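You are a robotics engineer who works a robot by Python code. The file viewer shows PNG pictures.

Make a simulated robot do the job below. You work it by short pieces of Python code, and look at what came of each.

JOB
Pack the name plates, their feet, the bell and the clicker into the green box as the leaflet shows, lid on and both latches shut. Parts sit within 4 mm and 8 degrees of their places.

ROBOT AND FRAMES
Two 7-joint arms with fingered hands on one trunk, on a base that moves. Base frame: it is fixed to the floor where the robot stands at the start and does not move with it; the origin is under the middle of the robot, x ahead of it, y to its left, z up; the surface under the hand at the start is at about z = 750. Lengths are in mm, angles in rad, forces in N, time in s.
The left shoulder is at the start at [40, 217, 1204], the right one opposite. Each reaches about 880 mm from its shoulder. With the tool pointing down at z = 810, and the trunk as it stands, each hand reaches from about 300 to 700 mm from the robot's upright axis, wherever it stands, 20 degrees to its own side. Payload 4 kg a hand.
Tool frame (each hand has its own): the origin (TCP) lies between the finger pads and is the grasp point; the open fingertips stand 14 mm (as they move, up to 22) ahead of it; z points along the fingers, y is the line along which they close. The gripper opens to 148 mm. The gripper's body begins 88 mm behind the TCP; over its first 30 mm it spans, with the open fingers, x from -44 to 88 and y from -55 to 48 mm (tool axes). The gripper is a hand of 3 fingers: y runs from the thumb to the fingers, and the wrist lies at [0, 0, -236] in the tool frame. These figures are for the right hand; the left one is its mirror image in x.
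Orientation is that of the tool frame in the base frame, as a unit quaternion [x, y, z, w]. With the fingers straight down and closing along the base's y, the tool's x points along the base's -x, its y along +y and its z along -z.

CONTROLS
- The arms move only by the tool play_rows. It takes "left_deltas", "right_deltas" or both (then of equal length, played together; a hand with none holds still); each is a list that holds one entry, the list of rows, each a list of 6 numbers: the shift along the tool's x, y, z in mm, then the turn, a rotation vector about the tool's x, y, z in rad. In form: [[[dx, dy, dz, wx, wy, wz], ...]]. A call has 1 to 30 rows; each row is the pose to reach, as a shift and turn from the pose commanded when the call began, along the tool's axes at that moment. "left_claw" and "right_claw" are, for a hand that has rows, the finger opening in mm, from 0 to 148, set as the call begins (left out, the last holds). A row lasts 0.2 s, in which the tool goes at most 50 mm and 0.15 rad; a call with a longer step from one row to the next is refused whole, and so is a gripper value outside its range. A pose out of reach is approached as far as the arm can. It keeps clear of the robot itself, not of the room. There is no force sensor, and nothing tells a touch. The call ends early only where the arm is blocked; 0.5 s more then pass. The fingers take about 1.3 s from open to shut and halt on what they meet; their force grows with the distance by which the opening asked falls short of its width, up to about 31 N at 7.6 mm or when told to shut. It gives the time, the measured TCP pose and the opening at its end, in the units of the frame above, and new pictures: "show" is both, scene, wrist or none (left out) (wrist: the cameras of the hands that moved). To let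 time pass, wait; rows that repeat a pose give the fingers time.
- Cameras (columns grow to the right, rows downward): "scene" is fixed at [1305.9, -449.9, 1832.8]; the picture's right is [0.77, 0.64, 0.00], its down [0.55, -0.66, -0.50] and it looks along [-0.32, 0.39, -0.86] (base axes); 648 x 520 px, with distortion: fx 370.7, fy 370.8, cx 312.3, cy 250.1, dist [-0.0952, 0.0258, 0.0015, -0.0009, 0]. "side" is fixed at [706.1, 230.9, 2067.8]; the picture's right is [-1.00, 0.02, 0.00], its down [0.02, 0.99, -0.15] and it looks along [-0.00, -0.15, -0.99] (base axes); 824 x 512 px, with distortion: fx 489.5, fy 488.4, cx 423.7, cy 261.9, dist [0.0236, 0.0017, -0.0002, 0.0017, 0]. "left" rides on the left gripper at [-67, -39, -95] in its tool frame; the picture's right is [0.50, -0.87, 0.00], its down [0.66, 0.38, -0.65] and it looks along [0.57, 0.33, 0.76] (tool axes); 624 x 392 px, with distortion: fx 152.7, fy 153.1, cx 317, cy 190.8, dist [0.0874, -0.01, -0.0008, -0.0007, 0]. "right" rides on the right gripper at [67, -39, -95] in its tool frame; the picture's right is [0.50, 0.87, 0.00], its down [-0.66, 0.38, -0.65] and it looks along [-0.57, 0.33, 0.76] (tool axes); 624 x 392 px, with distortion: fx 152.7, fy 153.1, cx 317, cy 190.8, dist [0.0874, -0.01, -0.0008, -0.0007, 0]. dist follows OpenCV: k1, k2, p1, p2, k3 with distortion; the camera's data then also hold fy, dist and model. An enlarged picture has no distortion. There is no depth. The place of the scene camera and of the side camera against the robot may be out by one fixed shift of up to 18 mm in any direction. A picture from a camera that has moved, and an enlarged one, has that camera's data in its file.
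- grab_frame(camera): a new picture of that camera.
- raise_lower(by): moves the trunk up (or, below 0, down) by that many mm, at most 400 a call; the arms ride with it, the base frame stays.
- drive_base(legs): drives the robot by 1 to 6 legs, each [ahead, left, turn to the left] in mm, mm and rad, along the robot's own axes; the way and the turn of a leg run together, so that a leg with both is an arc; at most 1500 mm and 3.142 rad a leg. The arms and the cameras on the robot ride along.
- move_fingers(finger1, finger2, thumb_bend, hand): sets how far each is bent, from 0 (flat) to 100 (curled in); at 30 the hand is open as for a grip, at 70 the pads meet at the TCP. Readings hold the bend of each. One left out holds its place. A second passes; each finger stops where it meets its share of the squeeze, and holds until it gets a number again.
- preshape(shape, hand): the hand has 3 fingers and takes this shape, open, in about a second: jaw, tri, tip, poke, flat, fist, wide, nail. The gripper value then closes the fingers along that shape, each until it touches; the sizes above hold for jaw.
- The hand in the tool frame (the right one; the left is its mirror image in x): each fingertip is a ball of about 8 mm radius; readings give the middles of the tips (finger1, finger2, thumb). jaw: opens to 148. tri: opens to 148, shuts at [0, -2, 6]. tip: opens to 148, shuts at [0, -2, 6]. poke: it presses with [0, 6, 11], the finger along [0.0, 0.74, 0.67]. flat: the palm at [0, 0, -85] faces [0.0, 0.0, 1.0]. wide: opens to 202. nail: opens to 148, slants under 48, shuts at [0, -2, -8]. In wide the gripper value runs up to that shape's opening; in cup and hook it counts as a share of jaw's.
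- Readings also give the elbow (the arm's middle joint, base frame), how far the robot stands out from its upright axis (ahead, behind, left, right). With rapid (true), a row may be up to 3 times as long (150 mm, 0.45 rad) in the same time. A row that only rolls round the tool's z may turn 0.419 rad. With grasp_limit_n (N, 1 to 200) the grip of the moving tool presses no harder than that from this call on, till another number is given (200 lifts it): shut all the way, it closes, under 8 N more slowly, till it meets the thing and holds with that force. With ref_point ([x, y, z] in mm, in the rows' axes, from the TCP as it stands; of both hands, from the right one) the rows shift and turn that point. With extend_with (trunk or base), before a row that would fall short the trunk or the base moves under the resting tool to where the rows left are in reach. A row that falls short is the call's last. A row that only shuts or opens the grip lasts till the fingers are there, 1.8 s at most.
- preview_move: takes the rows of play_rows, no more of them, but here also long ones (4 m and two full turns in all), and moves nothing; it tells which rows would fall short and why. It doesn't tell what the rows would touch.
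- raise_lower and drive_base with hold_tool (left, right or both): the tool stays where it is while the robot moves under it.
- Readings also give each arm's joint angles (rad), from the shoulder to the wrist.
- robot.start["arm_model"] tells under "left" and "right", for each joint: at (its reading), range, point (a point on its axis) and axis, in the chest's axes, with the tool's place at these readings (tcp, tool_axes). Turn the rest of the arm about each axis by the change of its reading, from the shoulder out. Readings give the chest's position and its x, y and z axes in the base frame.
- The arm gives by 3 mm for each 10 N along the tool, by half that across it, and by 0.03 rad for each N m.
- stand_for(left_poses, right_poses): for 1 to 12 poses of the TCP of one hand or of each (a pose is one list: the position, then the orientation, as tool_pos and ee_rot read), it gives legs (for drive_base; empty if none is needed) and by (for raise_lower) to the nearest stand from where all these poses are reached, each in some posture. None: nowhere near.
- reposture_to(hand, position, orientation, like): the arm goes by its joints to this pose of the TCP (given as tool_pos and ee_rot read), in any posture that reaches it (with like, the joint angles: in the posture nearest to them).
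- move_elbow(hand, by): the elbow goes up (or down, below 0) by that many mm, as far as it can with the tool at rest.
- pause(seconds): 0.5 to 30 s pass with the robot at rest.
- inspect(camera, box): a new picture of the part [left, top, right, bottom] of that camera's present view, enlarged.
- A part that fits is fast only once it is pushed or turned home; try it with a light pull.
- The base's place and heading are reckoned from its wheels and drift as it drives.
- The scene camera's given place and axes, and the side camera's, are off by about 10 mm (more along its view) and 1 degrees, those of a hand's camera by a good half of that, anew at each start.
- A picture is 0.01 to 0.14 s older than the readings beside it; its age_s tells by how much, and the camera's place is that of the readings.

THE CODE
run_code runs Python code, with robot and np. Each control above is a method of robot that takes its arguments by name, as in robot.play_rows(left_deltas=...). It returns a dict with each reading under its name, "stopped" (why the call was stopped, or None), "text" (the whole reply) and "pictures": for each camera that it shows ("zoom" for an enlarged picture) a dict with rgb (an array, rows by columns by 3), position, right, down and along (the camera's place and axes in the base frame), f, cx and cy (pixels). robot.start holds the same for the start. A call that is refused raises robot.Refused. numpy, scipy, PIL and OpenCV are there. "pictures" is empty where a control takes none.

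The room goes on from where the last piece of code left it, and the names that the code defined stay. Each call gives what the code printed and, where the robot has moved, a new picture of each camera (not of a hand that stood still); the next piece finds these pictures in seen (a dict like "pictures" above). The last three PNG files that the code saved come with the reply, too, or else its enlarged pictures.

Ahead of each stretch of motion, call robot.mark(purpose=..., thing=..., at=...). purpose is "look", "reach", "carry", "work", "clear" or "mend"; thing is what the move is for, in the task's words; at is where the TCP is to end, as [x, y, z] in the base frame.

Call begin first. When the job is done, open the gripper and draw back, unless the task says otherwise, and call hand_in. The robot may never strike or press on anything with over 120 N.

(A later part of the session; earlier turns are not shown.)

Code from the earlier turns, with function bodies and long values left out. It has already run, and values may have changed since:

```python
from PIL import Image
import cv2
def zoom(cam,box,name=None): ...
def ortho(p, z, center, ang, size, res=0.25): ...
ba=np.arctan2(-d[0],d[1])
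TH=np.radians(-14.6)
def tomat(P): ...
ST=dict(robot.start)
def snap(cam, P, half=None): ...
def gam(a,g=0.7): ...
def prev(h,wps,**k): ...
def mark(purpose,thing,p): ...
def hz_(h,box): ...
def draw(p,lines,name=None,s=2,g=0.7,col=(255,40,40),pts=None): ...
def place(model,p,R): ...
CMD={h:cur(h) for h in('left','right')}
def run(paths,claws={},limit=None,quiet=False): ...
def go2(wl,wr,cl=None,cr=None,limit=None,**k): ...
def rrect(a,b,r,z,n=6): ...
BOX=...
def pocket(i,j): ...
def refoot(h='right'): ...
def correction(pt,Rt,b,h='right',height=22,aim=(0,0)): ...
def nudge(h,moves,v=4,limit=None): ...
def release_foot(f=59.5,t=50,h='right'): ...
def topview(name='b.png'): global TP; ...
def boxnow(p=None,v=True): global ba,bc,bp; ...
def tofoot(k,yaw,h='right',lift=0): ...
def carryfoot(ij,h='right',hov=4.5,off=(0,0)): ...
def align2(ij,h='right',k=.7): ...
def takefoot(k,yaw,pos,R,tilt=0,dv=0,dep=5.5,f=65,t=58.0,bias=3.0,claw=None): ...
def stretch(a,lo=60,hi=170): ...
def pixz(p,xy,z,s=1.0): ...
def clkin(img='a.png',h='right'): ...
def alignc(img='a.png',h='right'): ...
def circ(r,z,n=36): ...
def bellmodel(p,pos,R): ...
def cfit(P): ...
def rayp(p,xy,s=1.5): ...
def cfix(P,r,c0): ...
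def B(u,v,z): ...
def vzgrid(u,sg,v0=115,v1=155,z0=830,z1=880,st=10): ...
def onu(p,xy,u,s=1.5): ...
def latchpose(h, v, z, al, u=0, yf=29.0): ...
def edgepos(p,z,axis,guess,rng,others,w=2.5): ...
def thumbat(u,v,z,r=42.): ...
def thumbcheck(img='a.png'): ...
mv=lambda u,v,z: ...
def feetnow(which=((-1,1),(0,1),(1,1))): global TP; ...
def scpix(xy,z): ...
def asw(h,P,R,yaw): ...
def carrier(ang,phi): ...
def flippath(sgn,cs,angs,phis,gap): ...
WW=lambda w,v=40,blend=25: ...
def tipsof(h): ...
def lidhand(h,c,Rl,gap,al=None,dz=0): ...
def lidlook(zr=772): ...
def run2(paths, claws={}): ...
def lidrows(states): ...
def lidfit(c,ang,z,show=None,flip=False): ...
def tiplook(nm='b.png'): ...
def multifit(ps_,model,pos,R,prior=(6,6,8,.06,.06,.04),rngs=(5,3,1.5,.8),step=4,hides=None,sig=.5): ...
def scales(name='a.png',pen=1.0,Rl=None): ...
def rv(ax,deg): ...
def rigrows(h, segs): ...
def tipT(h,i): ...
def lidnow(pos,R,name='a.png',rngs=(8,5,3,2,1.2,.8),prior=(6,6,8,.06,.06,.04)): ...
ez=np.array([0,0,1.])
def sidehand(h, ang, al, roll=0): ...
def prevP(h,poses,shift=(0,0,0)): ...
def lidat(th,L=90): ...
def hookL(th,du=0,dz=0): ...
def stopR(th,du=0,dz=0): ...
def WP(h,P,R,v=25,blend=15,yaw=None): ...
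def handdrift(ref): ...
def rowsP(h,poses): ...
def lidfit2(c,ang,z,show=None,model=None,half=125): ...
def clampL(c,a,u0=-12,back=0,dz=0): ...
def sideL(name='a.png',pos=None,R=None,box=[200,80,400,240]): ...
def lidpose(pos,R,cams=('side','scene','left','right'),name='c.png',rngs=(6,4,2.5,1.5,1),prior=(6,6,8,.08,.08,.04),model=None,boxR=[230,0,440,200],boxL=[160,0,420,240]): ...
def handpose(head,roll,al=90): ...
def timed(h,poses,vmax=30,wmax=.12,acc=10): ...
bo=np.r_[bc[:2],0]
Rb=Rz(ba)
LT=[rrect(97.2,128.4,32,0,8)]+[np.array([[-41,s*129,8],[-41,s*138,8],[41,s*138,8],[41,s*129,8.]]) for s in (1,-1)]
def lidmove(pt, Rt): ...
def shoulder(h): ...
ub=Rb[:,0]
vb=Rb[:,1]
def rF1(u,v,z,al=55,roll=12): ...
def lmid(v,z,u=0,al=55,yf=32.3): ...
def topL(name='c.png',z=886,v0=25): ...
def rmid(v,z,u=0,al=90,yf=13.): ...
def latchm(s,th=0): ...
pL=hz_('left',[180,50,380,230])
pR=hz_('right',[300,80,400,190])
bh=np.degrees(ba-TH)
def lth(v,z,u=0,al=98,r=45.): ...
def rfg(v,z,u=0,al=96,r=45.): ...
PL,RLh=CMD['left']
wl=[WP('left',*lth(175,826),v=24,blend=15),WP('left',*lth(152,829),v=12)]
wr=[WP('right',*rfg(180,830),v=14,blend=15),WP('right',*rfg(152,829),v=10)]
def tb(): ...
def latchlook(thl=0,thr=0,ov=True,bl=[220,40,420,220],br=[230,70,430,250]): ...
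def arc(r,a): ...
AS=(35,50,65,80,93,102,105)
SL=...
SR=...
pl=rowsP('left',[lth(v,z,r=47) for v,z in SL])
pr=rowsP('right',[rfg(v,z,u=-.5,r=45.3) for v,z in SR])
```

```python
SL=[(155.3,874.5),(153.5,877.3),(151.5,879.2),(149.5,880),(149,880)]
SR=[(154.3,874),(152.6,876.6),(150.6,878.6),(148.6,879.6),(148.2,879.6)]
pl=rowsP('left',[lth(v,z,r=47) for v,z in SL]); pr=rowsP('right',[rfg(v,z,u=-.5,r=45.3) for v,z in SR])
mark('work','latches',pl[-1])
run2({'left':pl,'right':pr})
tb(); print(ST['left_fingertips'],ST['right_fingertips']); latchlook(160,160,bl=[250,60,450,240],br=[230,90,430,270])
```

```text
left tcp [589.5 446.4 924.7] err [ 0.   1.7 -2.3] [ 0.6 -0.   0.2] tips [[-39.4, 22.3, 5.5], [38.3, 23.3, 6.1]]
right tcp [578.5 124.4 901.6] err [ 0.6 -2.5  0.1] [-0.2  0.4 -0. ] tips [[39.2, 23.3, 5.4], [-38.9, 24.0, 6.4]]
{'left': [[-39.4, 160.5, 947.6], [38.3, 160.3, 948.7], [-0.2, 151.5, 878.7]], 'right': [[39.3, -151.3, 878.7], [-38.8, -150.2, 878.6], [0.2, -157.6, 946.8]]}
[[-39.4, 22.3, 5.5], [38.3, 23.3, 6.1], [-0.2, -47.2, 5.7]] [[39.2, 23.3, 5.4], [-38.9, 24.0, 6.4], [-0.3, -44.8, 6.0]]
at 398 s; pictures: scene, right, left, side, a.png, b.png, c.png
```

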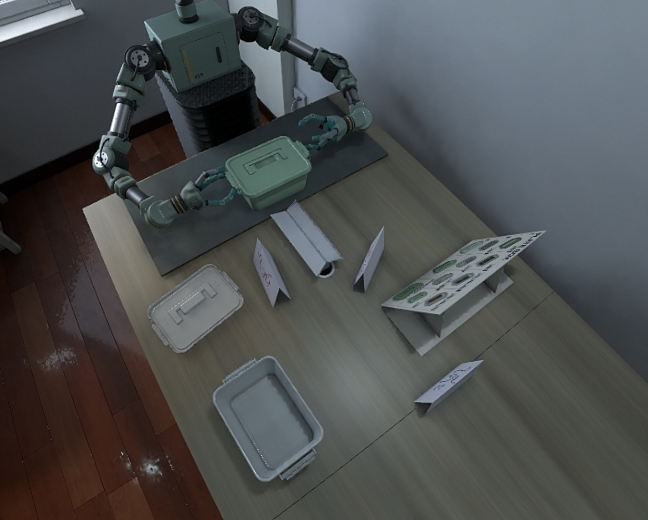

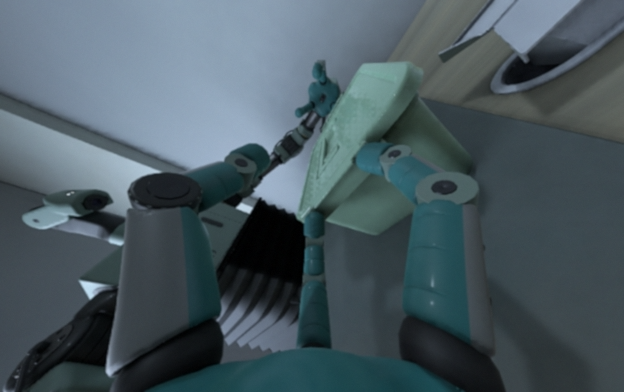

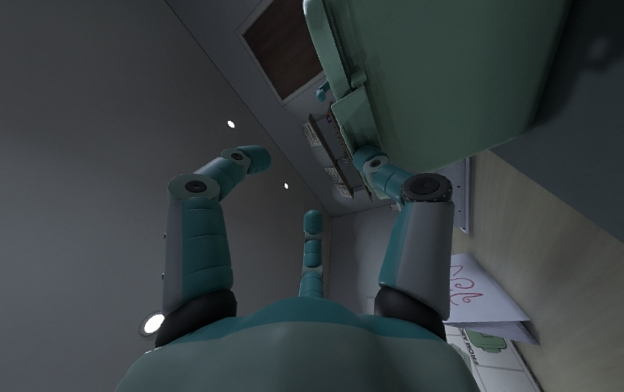

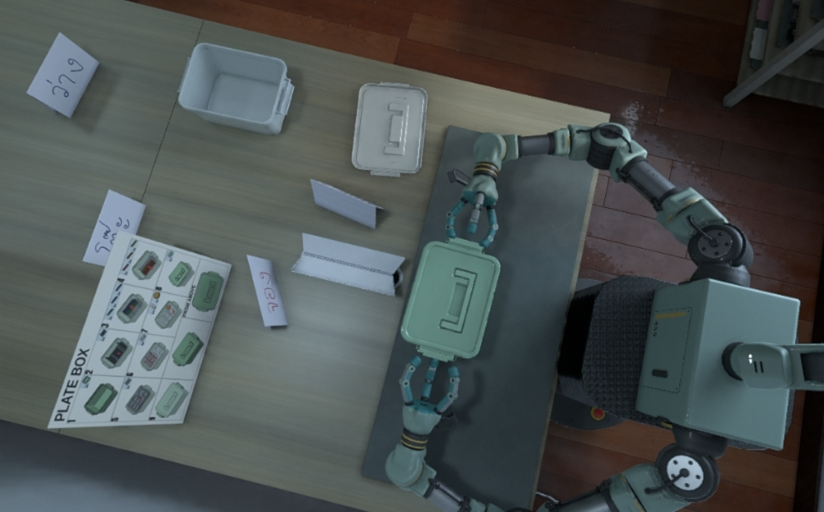

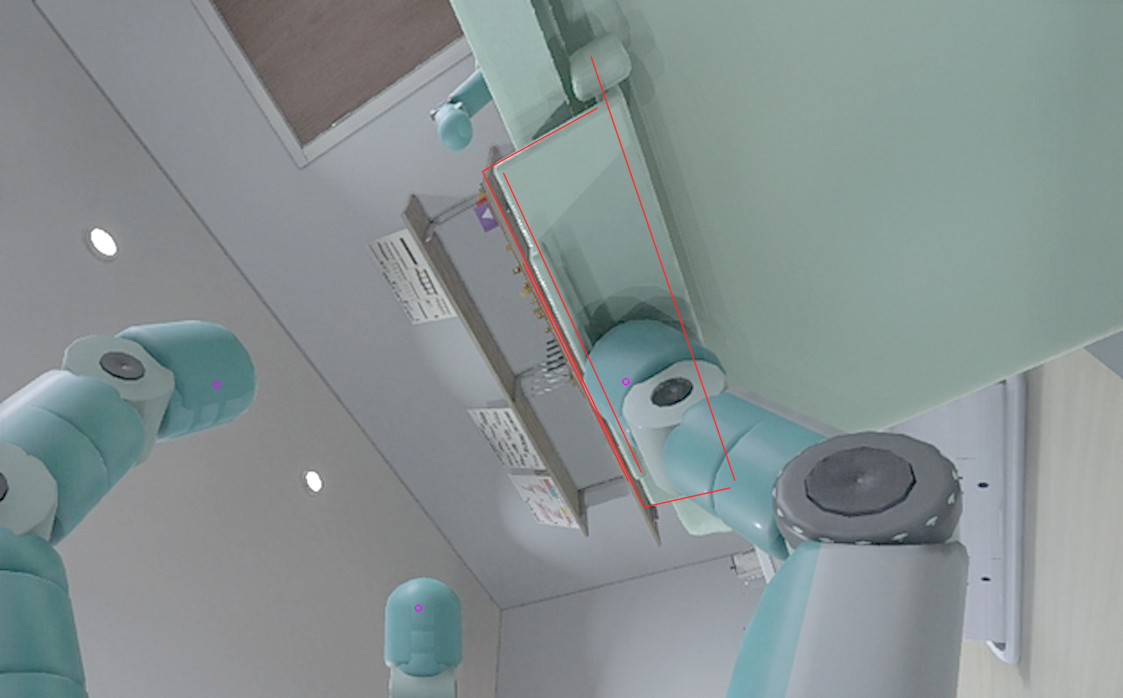

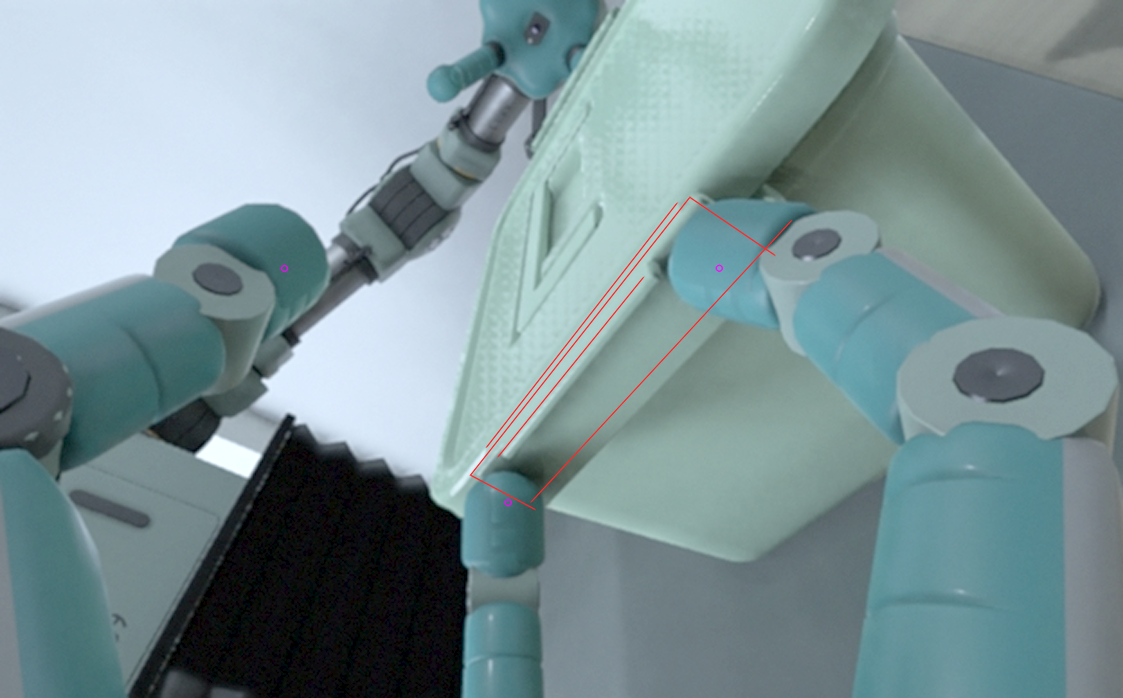

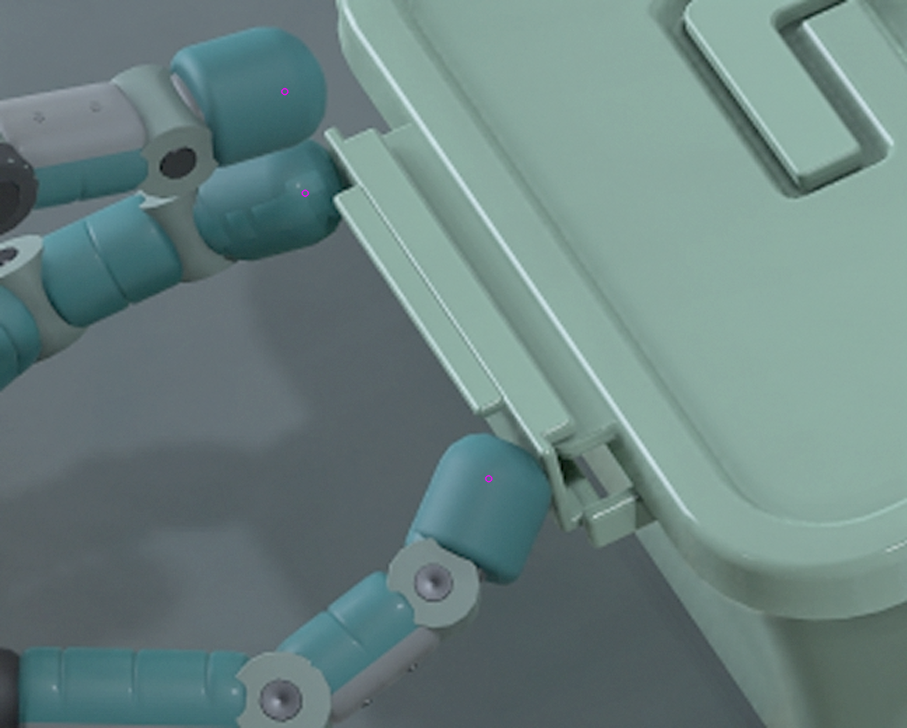

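```python
def lips(name=None):
    ims=[]
    for s in (1,-1):
        p=snap('side',B(0,s*138,886),34); a=ortho(p,887,B(0,s*138,887),ba,(110,44),.11); a=gam(a,.7).copy()
        H,W_=a.shape[:2]
        for v in range(120,160,5):
            x=int(W_/2-(s*v-s*138)/.11); cv2.line(a,(x,0),(x,18 if v%10 else 30),(255,255,0),1)
            if v%10==0: cv2.putText(a,str(v),(x-16,46),0,.5,(255,255,0),1)
        ims.append(a)
    return np.hstack(ims)
A0=lips()
SL=[(147.8,880.3),(146.5,880.5),(145.5,880.5)]
SR=[(147,879.8),(145.7,880),(144.7,880)]
pl=rowsP('left',[lth(v,z,r=47) for v,z in SL]); pr=rowsP('right',[rfg(v,z,u=-.5,r=45.3) for v,z in SR])
mark('work','latches',pl[-1])
run2({'left':pl,'right':pr})
tb(); print(ST['left_fingertips'],ST['right_fingertips'])
Image.fromarray(np.hstack([A0,lips()])).save('a.png')
draw(snap('scene',B(0,-140,870),24),[],'b.png',1.4,.7); draw(snap('scene',B(0,140,880),24),[],'c.png',1.4,.7);
```

```text
left tcp [590.7 445.9 924.9] err [ 1.3  4.7 -2.6] [ 1.  -0.1  0.3] tips [[-39.4, 22.3, 5.5], [38.3, 23.3, 6.1]]
right tcp [578.9 124.5 901.3] err [ 0.9 -5.9 -0.6] [-0.5  0.4 -0.2] tips [[38.4, 21.8, 6.3], [-38.3, 21.2, 5.7]]
{'left': [[-38.3, 159.8, 947.7], [39.4, 159.7, 948.8], [1.2, 151.1, 880.3]], 'right': [[38.9, -150.7, 879.9], [-37.8, -151.1, 880.9], [0.6, -157.2, 946.4]]}
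[[-39.4, 22.3, 5.5], [38.3, 23.3, 6.1], [0.0, -45.7, 6.1]] [[38.4, 21.8, 6.3], [-38.3, 21.2, 5.7], [-0.3, -44.8, 6.0]]
at 399 s; pictures: scene, side, a.png, b.png, c.png
```

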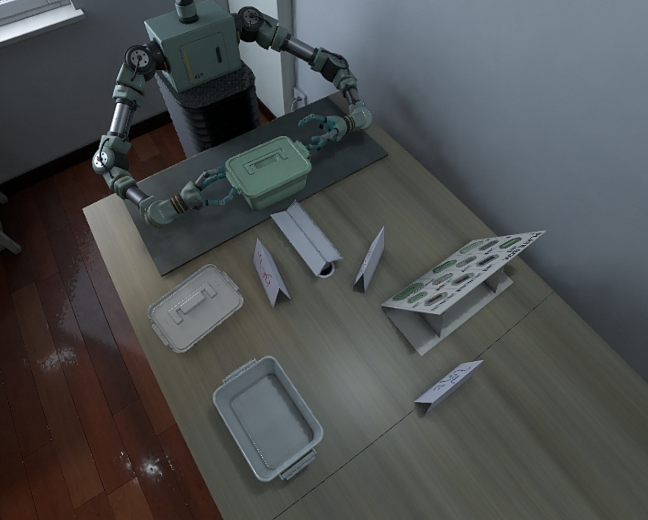

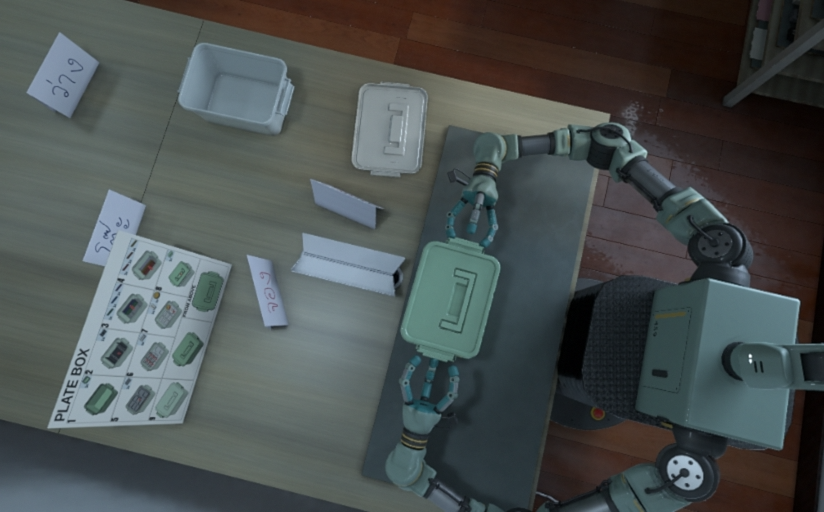

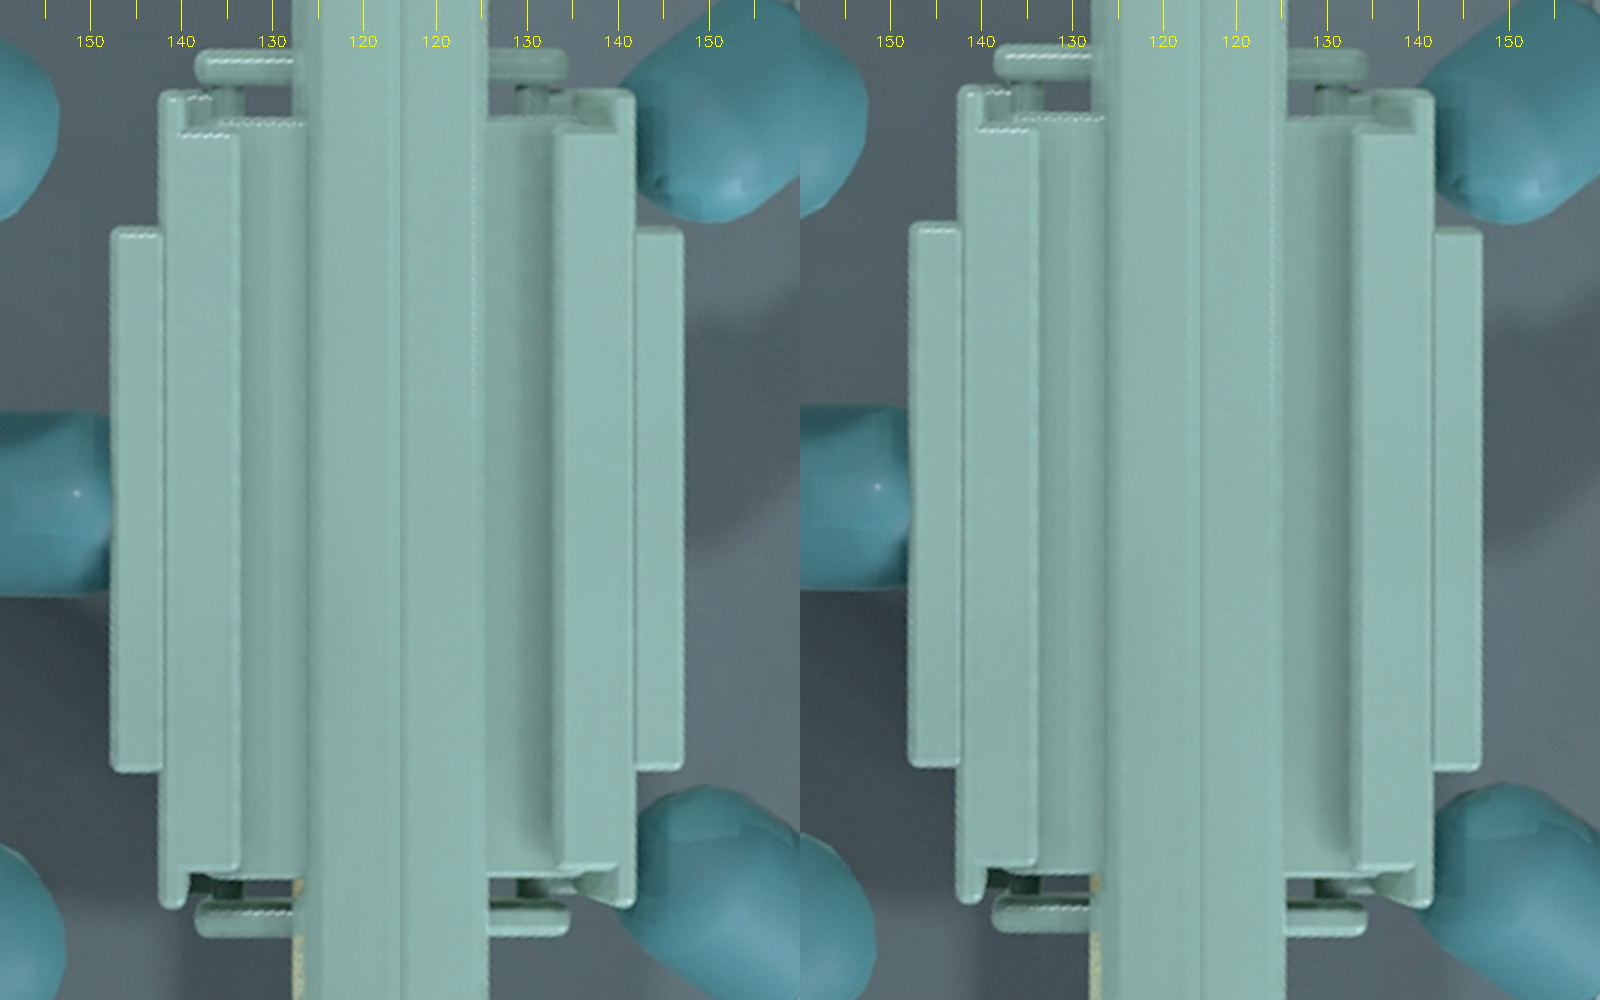

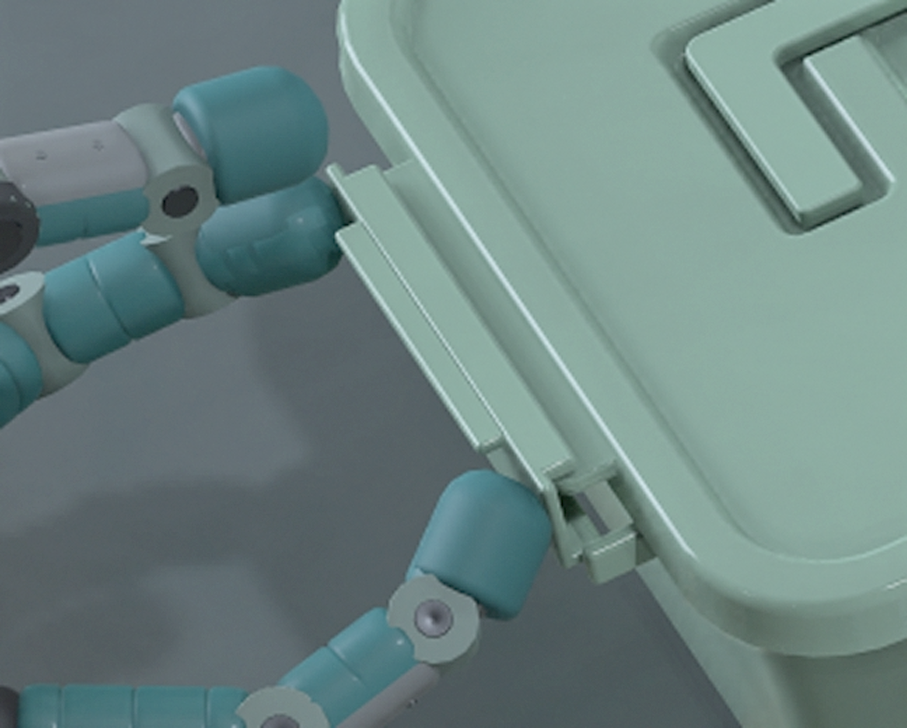

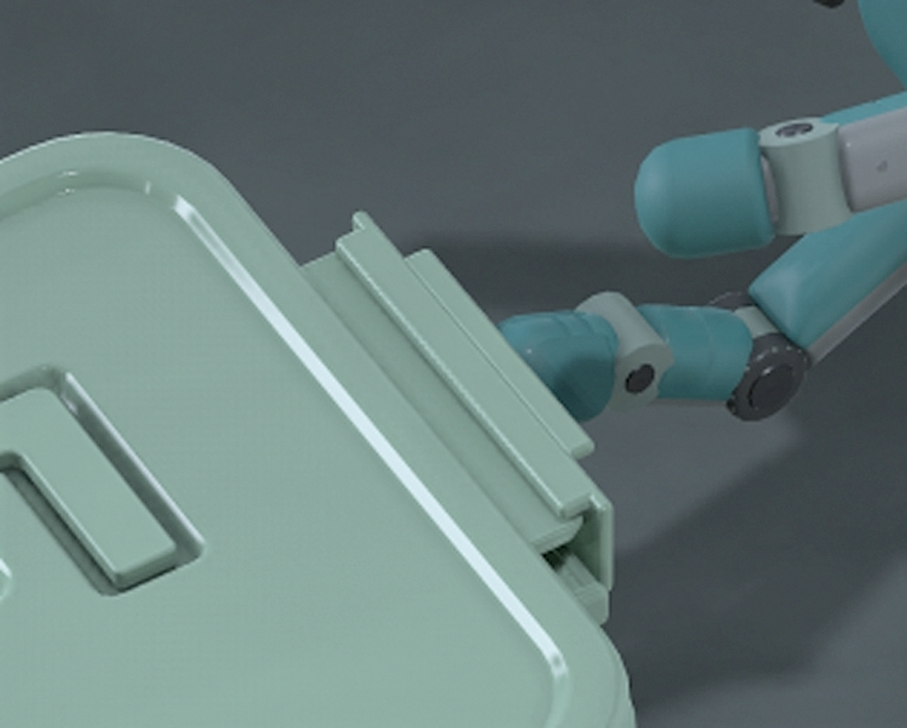

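```python
p=zoom('side',[184,266,236,316]); im=gam(p['rgb'],.6)
p1=zoom('side',[200,266,226,282]); p2=zoom('side',[192,300,218,316])
Image.fromarray(cv2.resize(im,None,fx=2,fy=2,interpolation=cv2.INTER_CUBIC)).save('a.png')
Image.fromarray(np.vstack([cv2.resize(gam(q['rgb'],.55),(1236,766),interpolation=cv2.INTER_CUBIC) for q in (p1,p2)])).save('b.png')
LEAF=p
q1=zoom('side',[192,330,214,346]); q2=zoom('side',[172,354,194,370])
Image.fromarray(np.vstack([cv2.resize(gam(q['rgb'],.55),(1236,766),interpolation=cv2.INTER_CUBIC) for q in (q1,q2)])).save('c.png')
```

```text
at 399 s; pictures: a.png, b.png, c.png
```

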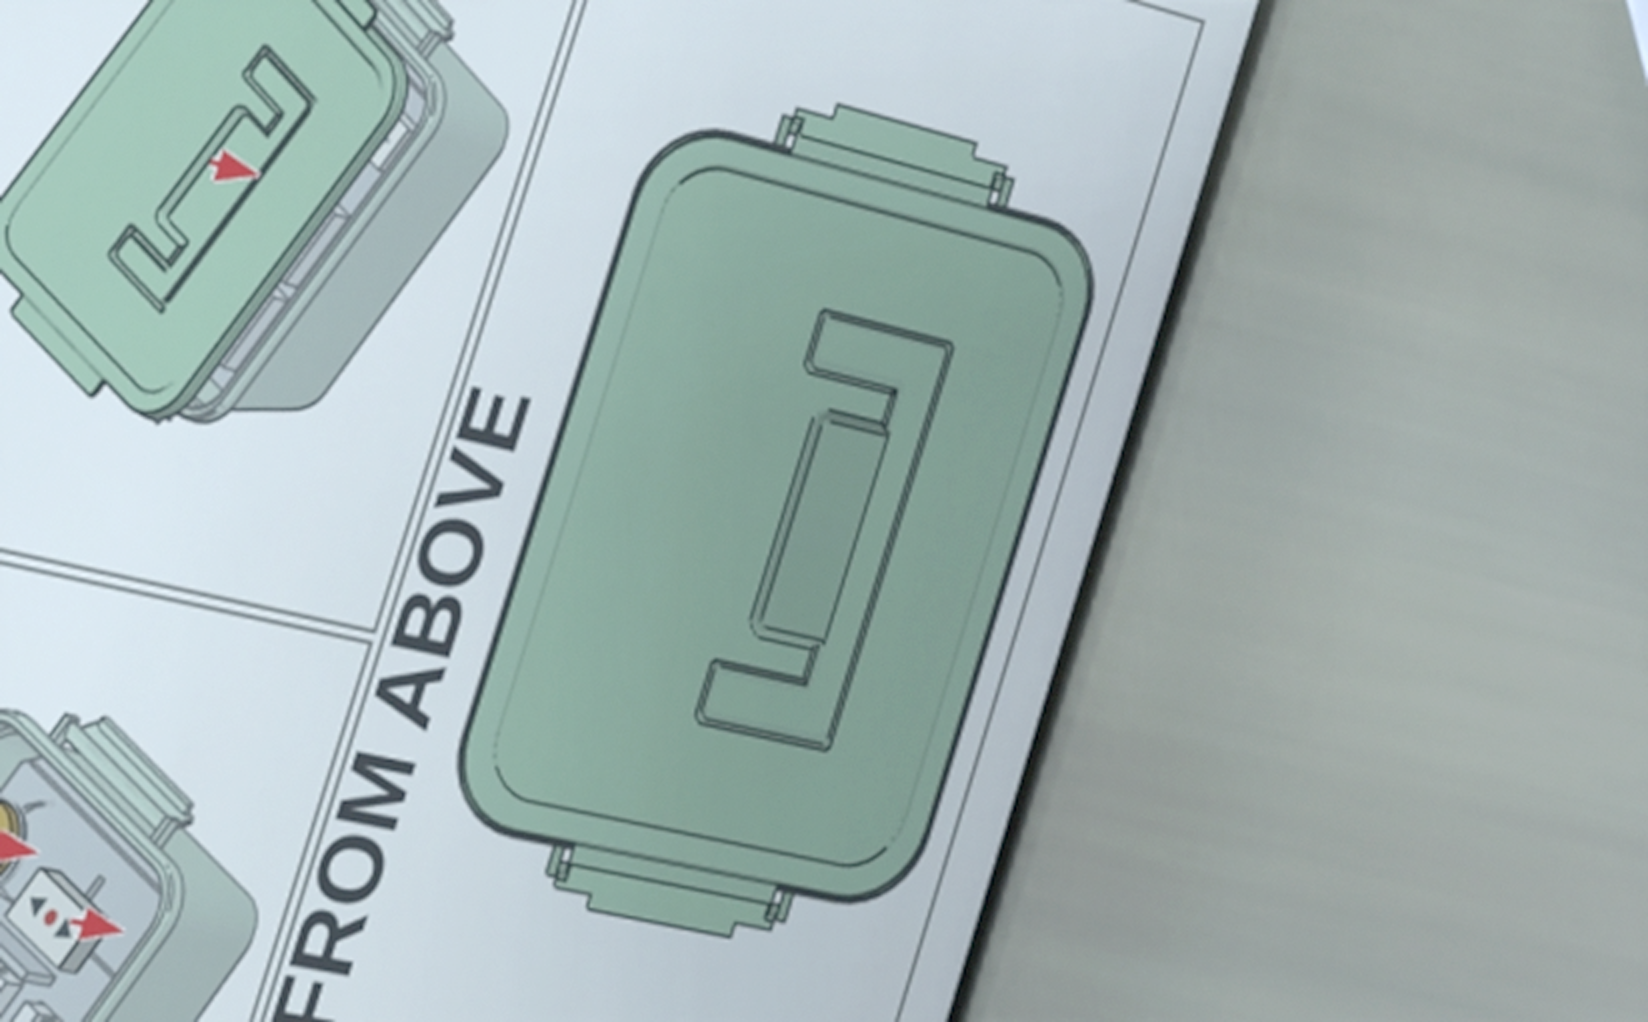

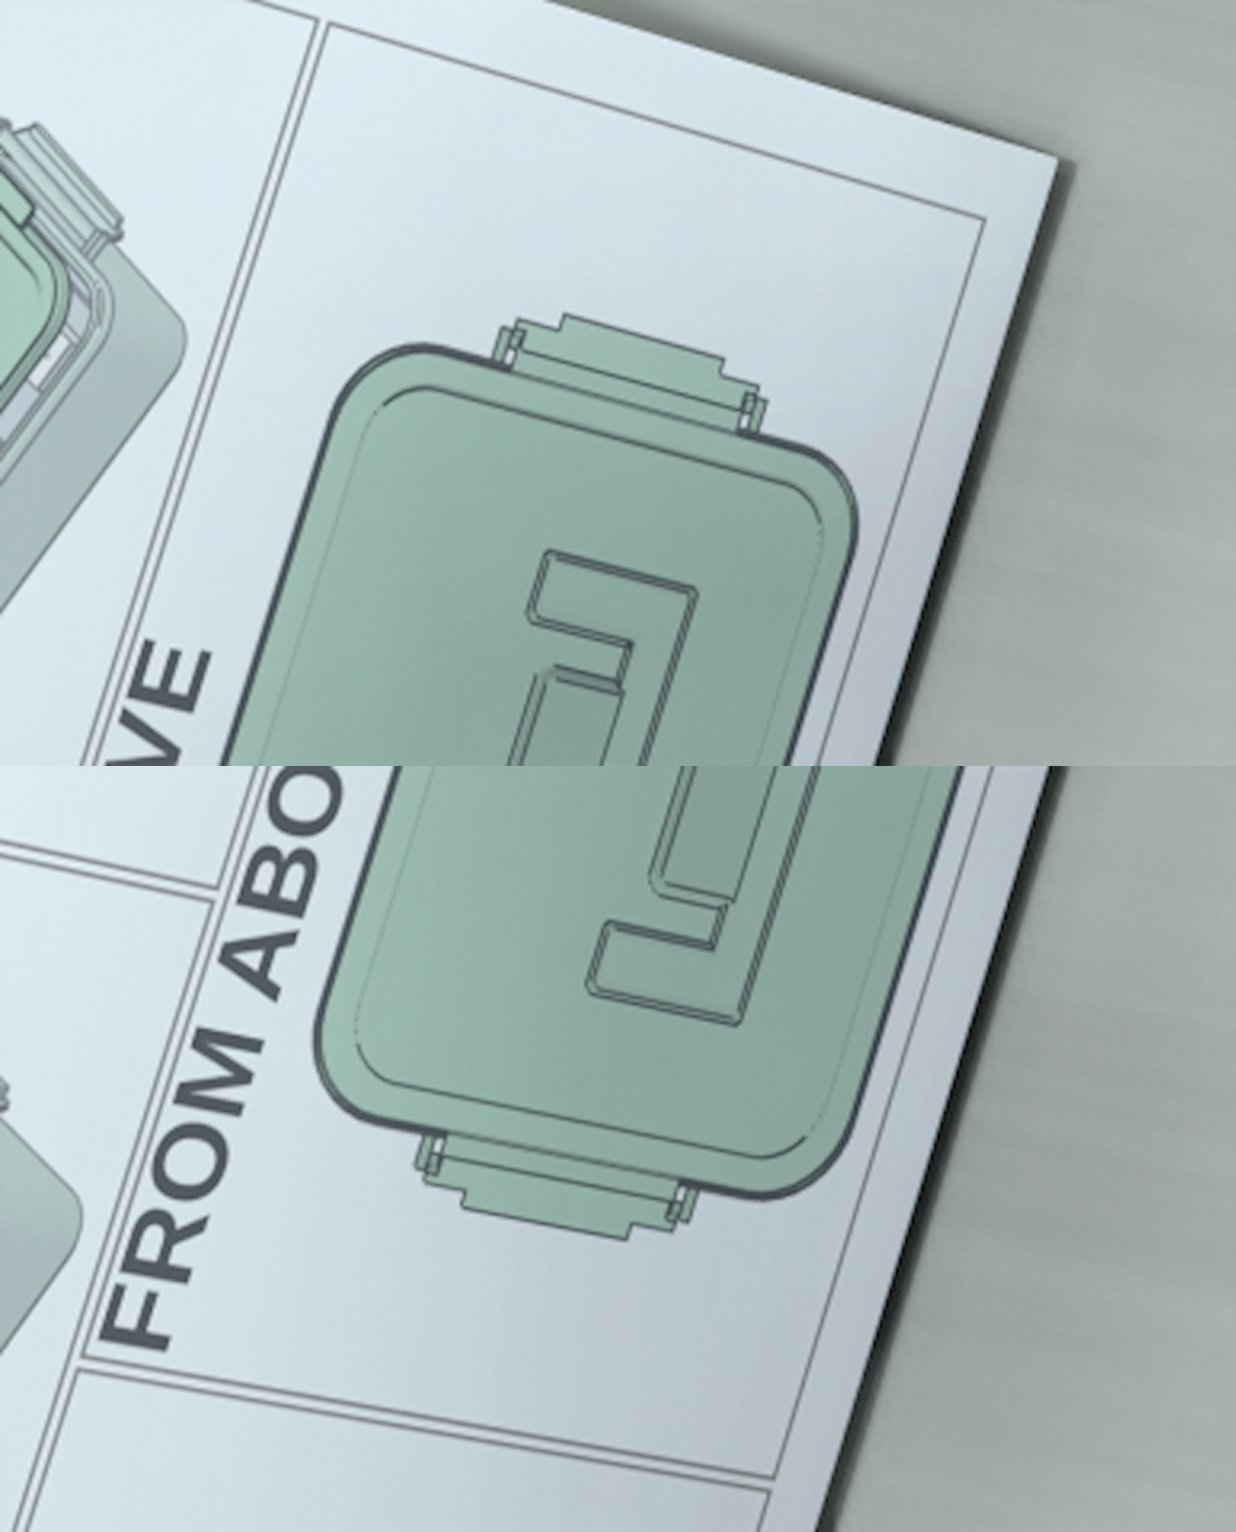

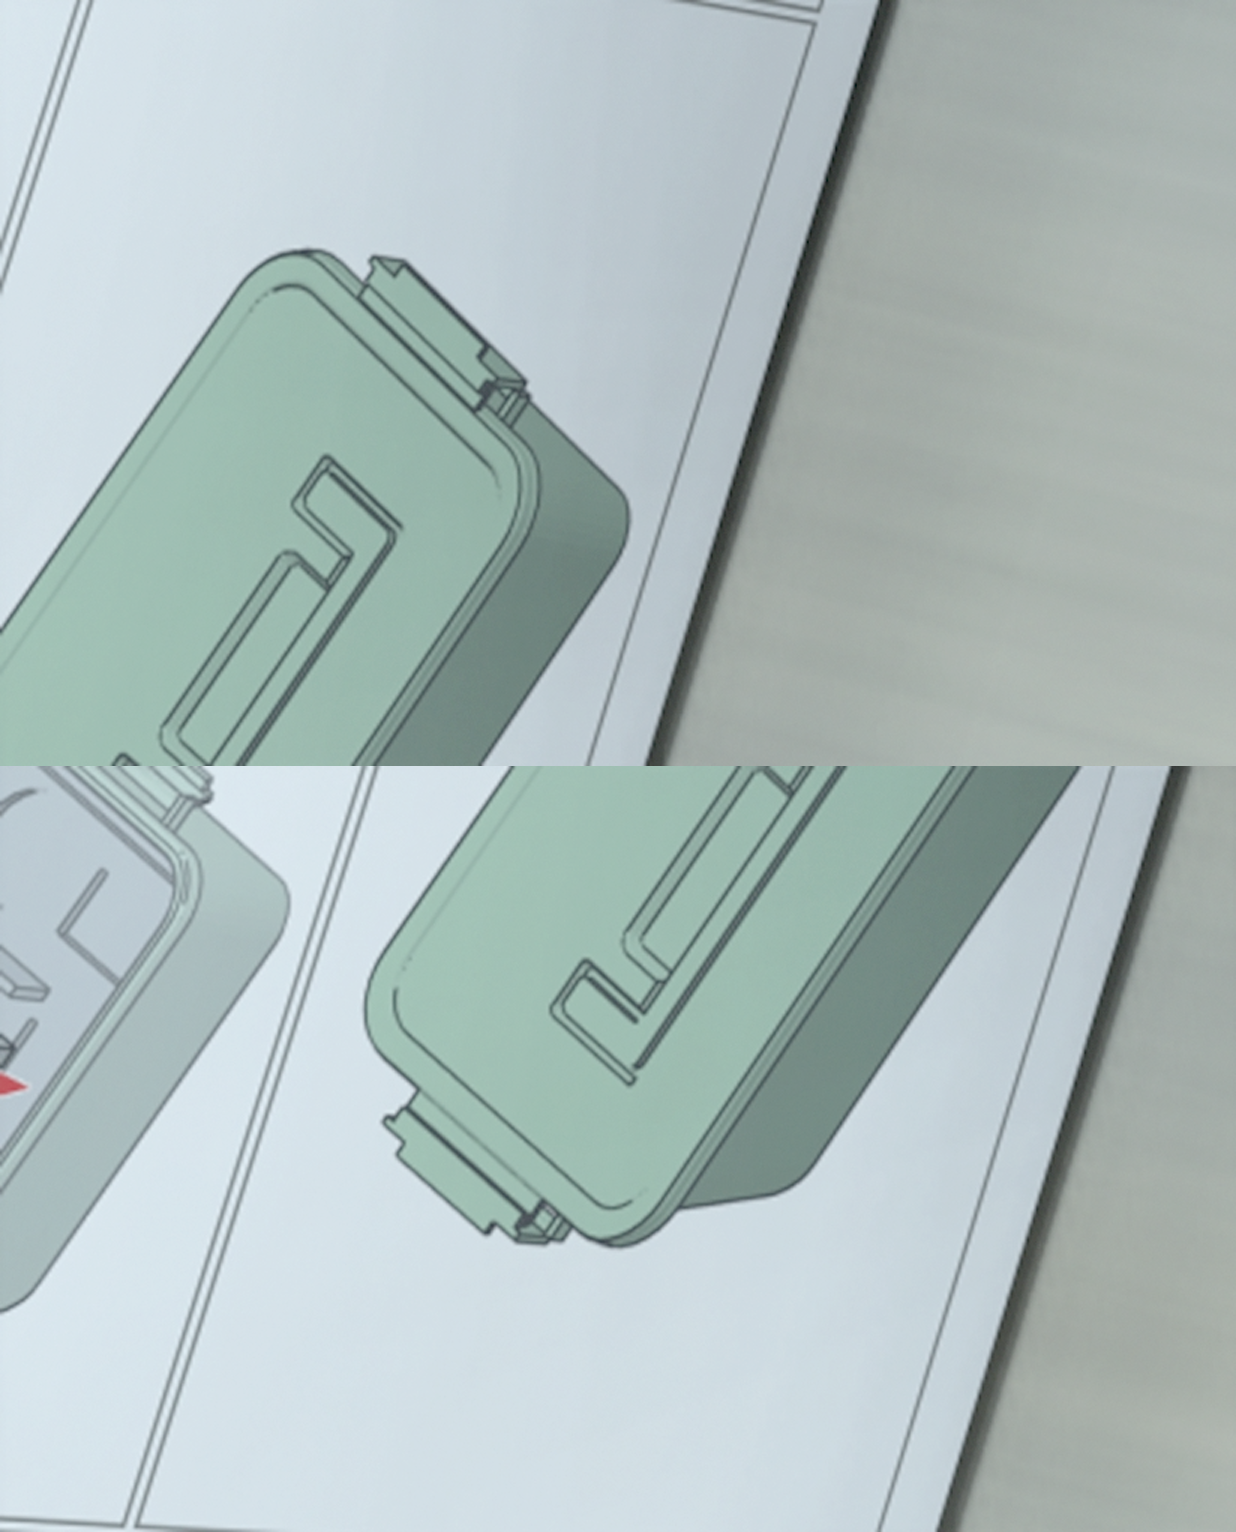

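```python
SL=[(148,880),(151,879.3),(156,878),(163,877),(168,876.5)]
SR=[(147.2,879.6),(150.5,879.2),(155.5,878.5),(162.5,878),(167.5,878)]
pl=rowsP('left',[lth(v,z,r=47) for v,z in SL]); pr=rowsP('right',[rfg(v,z,u=-.5,r=45.3) for v,z in SR])
mark('clear','latches',pl[-1])
run2({'left':pl,'right':pr})
Image.fromarray(np.hstack([A0,lips()])).save('a.png')
draw(snap('scene',B(0,0,860),50),[],'b.png',1.6,.7)
Image.fromarray(np.vstack([draw(hz_('left',[260,30,440,200]),[],None,1.4,.45),draw(hz_('right',[260,80,440,250]),[],None,1.4,.6)])).save('c.png')
```

```text
left tcp [588.8 464.6 924.4] err [-1.4  0.8  0.9] [ 0.  -0.   0.1] tips [[-39.4, 22.3, 5.5], [38.3, 23.3, 6.1]]
right tcp [576.  107.5 899.5] err [-1.2 -0.2 -0.4] [0.2 0.2 0.1] tips [[39.2, 22.8, 5.7], [-38.3, 21.2, 5.7]]
at 400 s; pictures: scene, right, left, side, a.png, b.png, c.png
```

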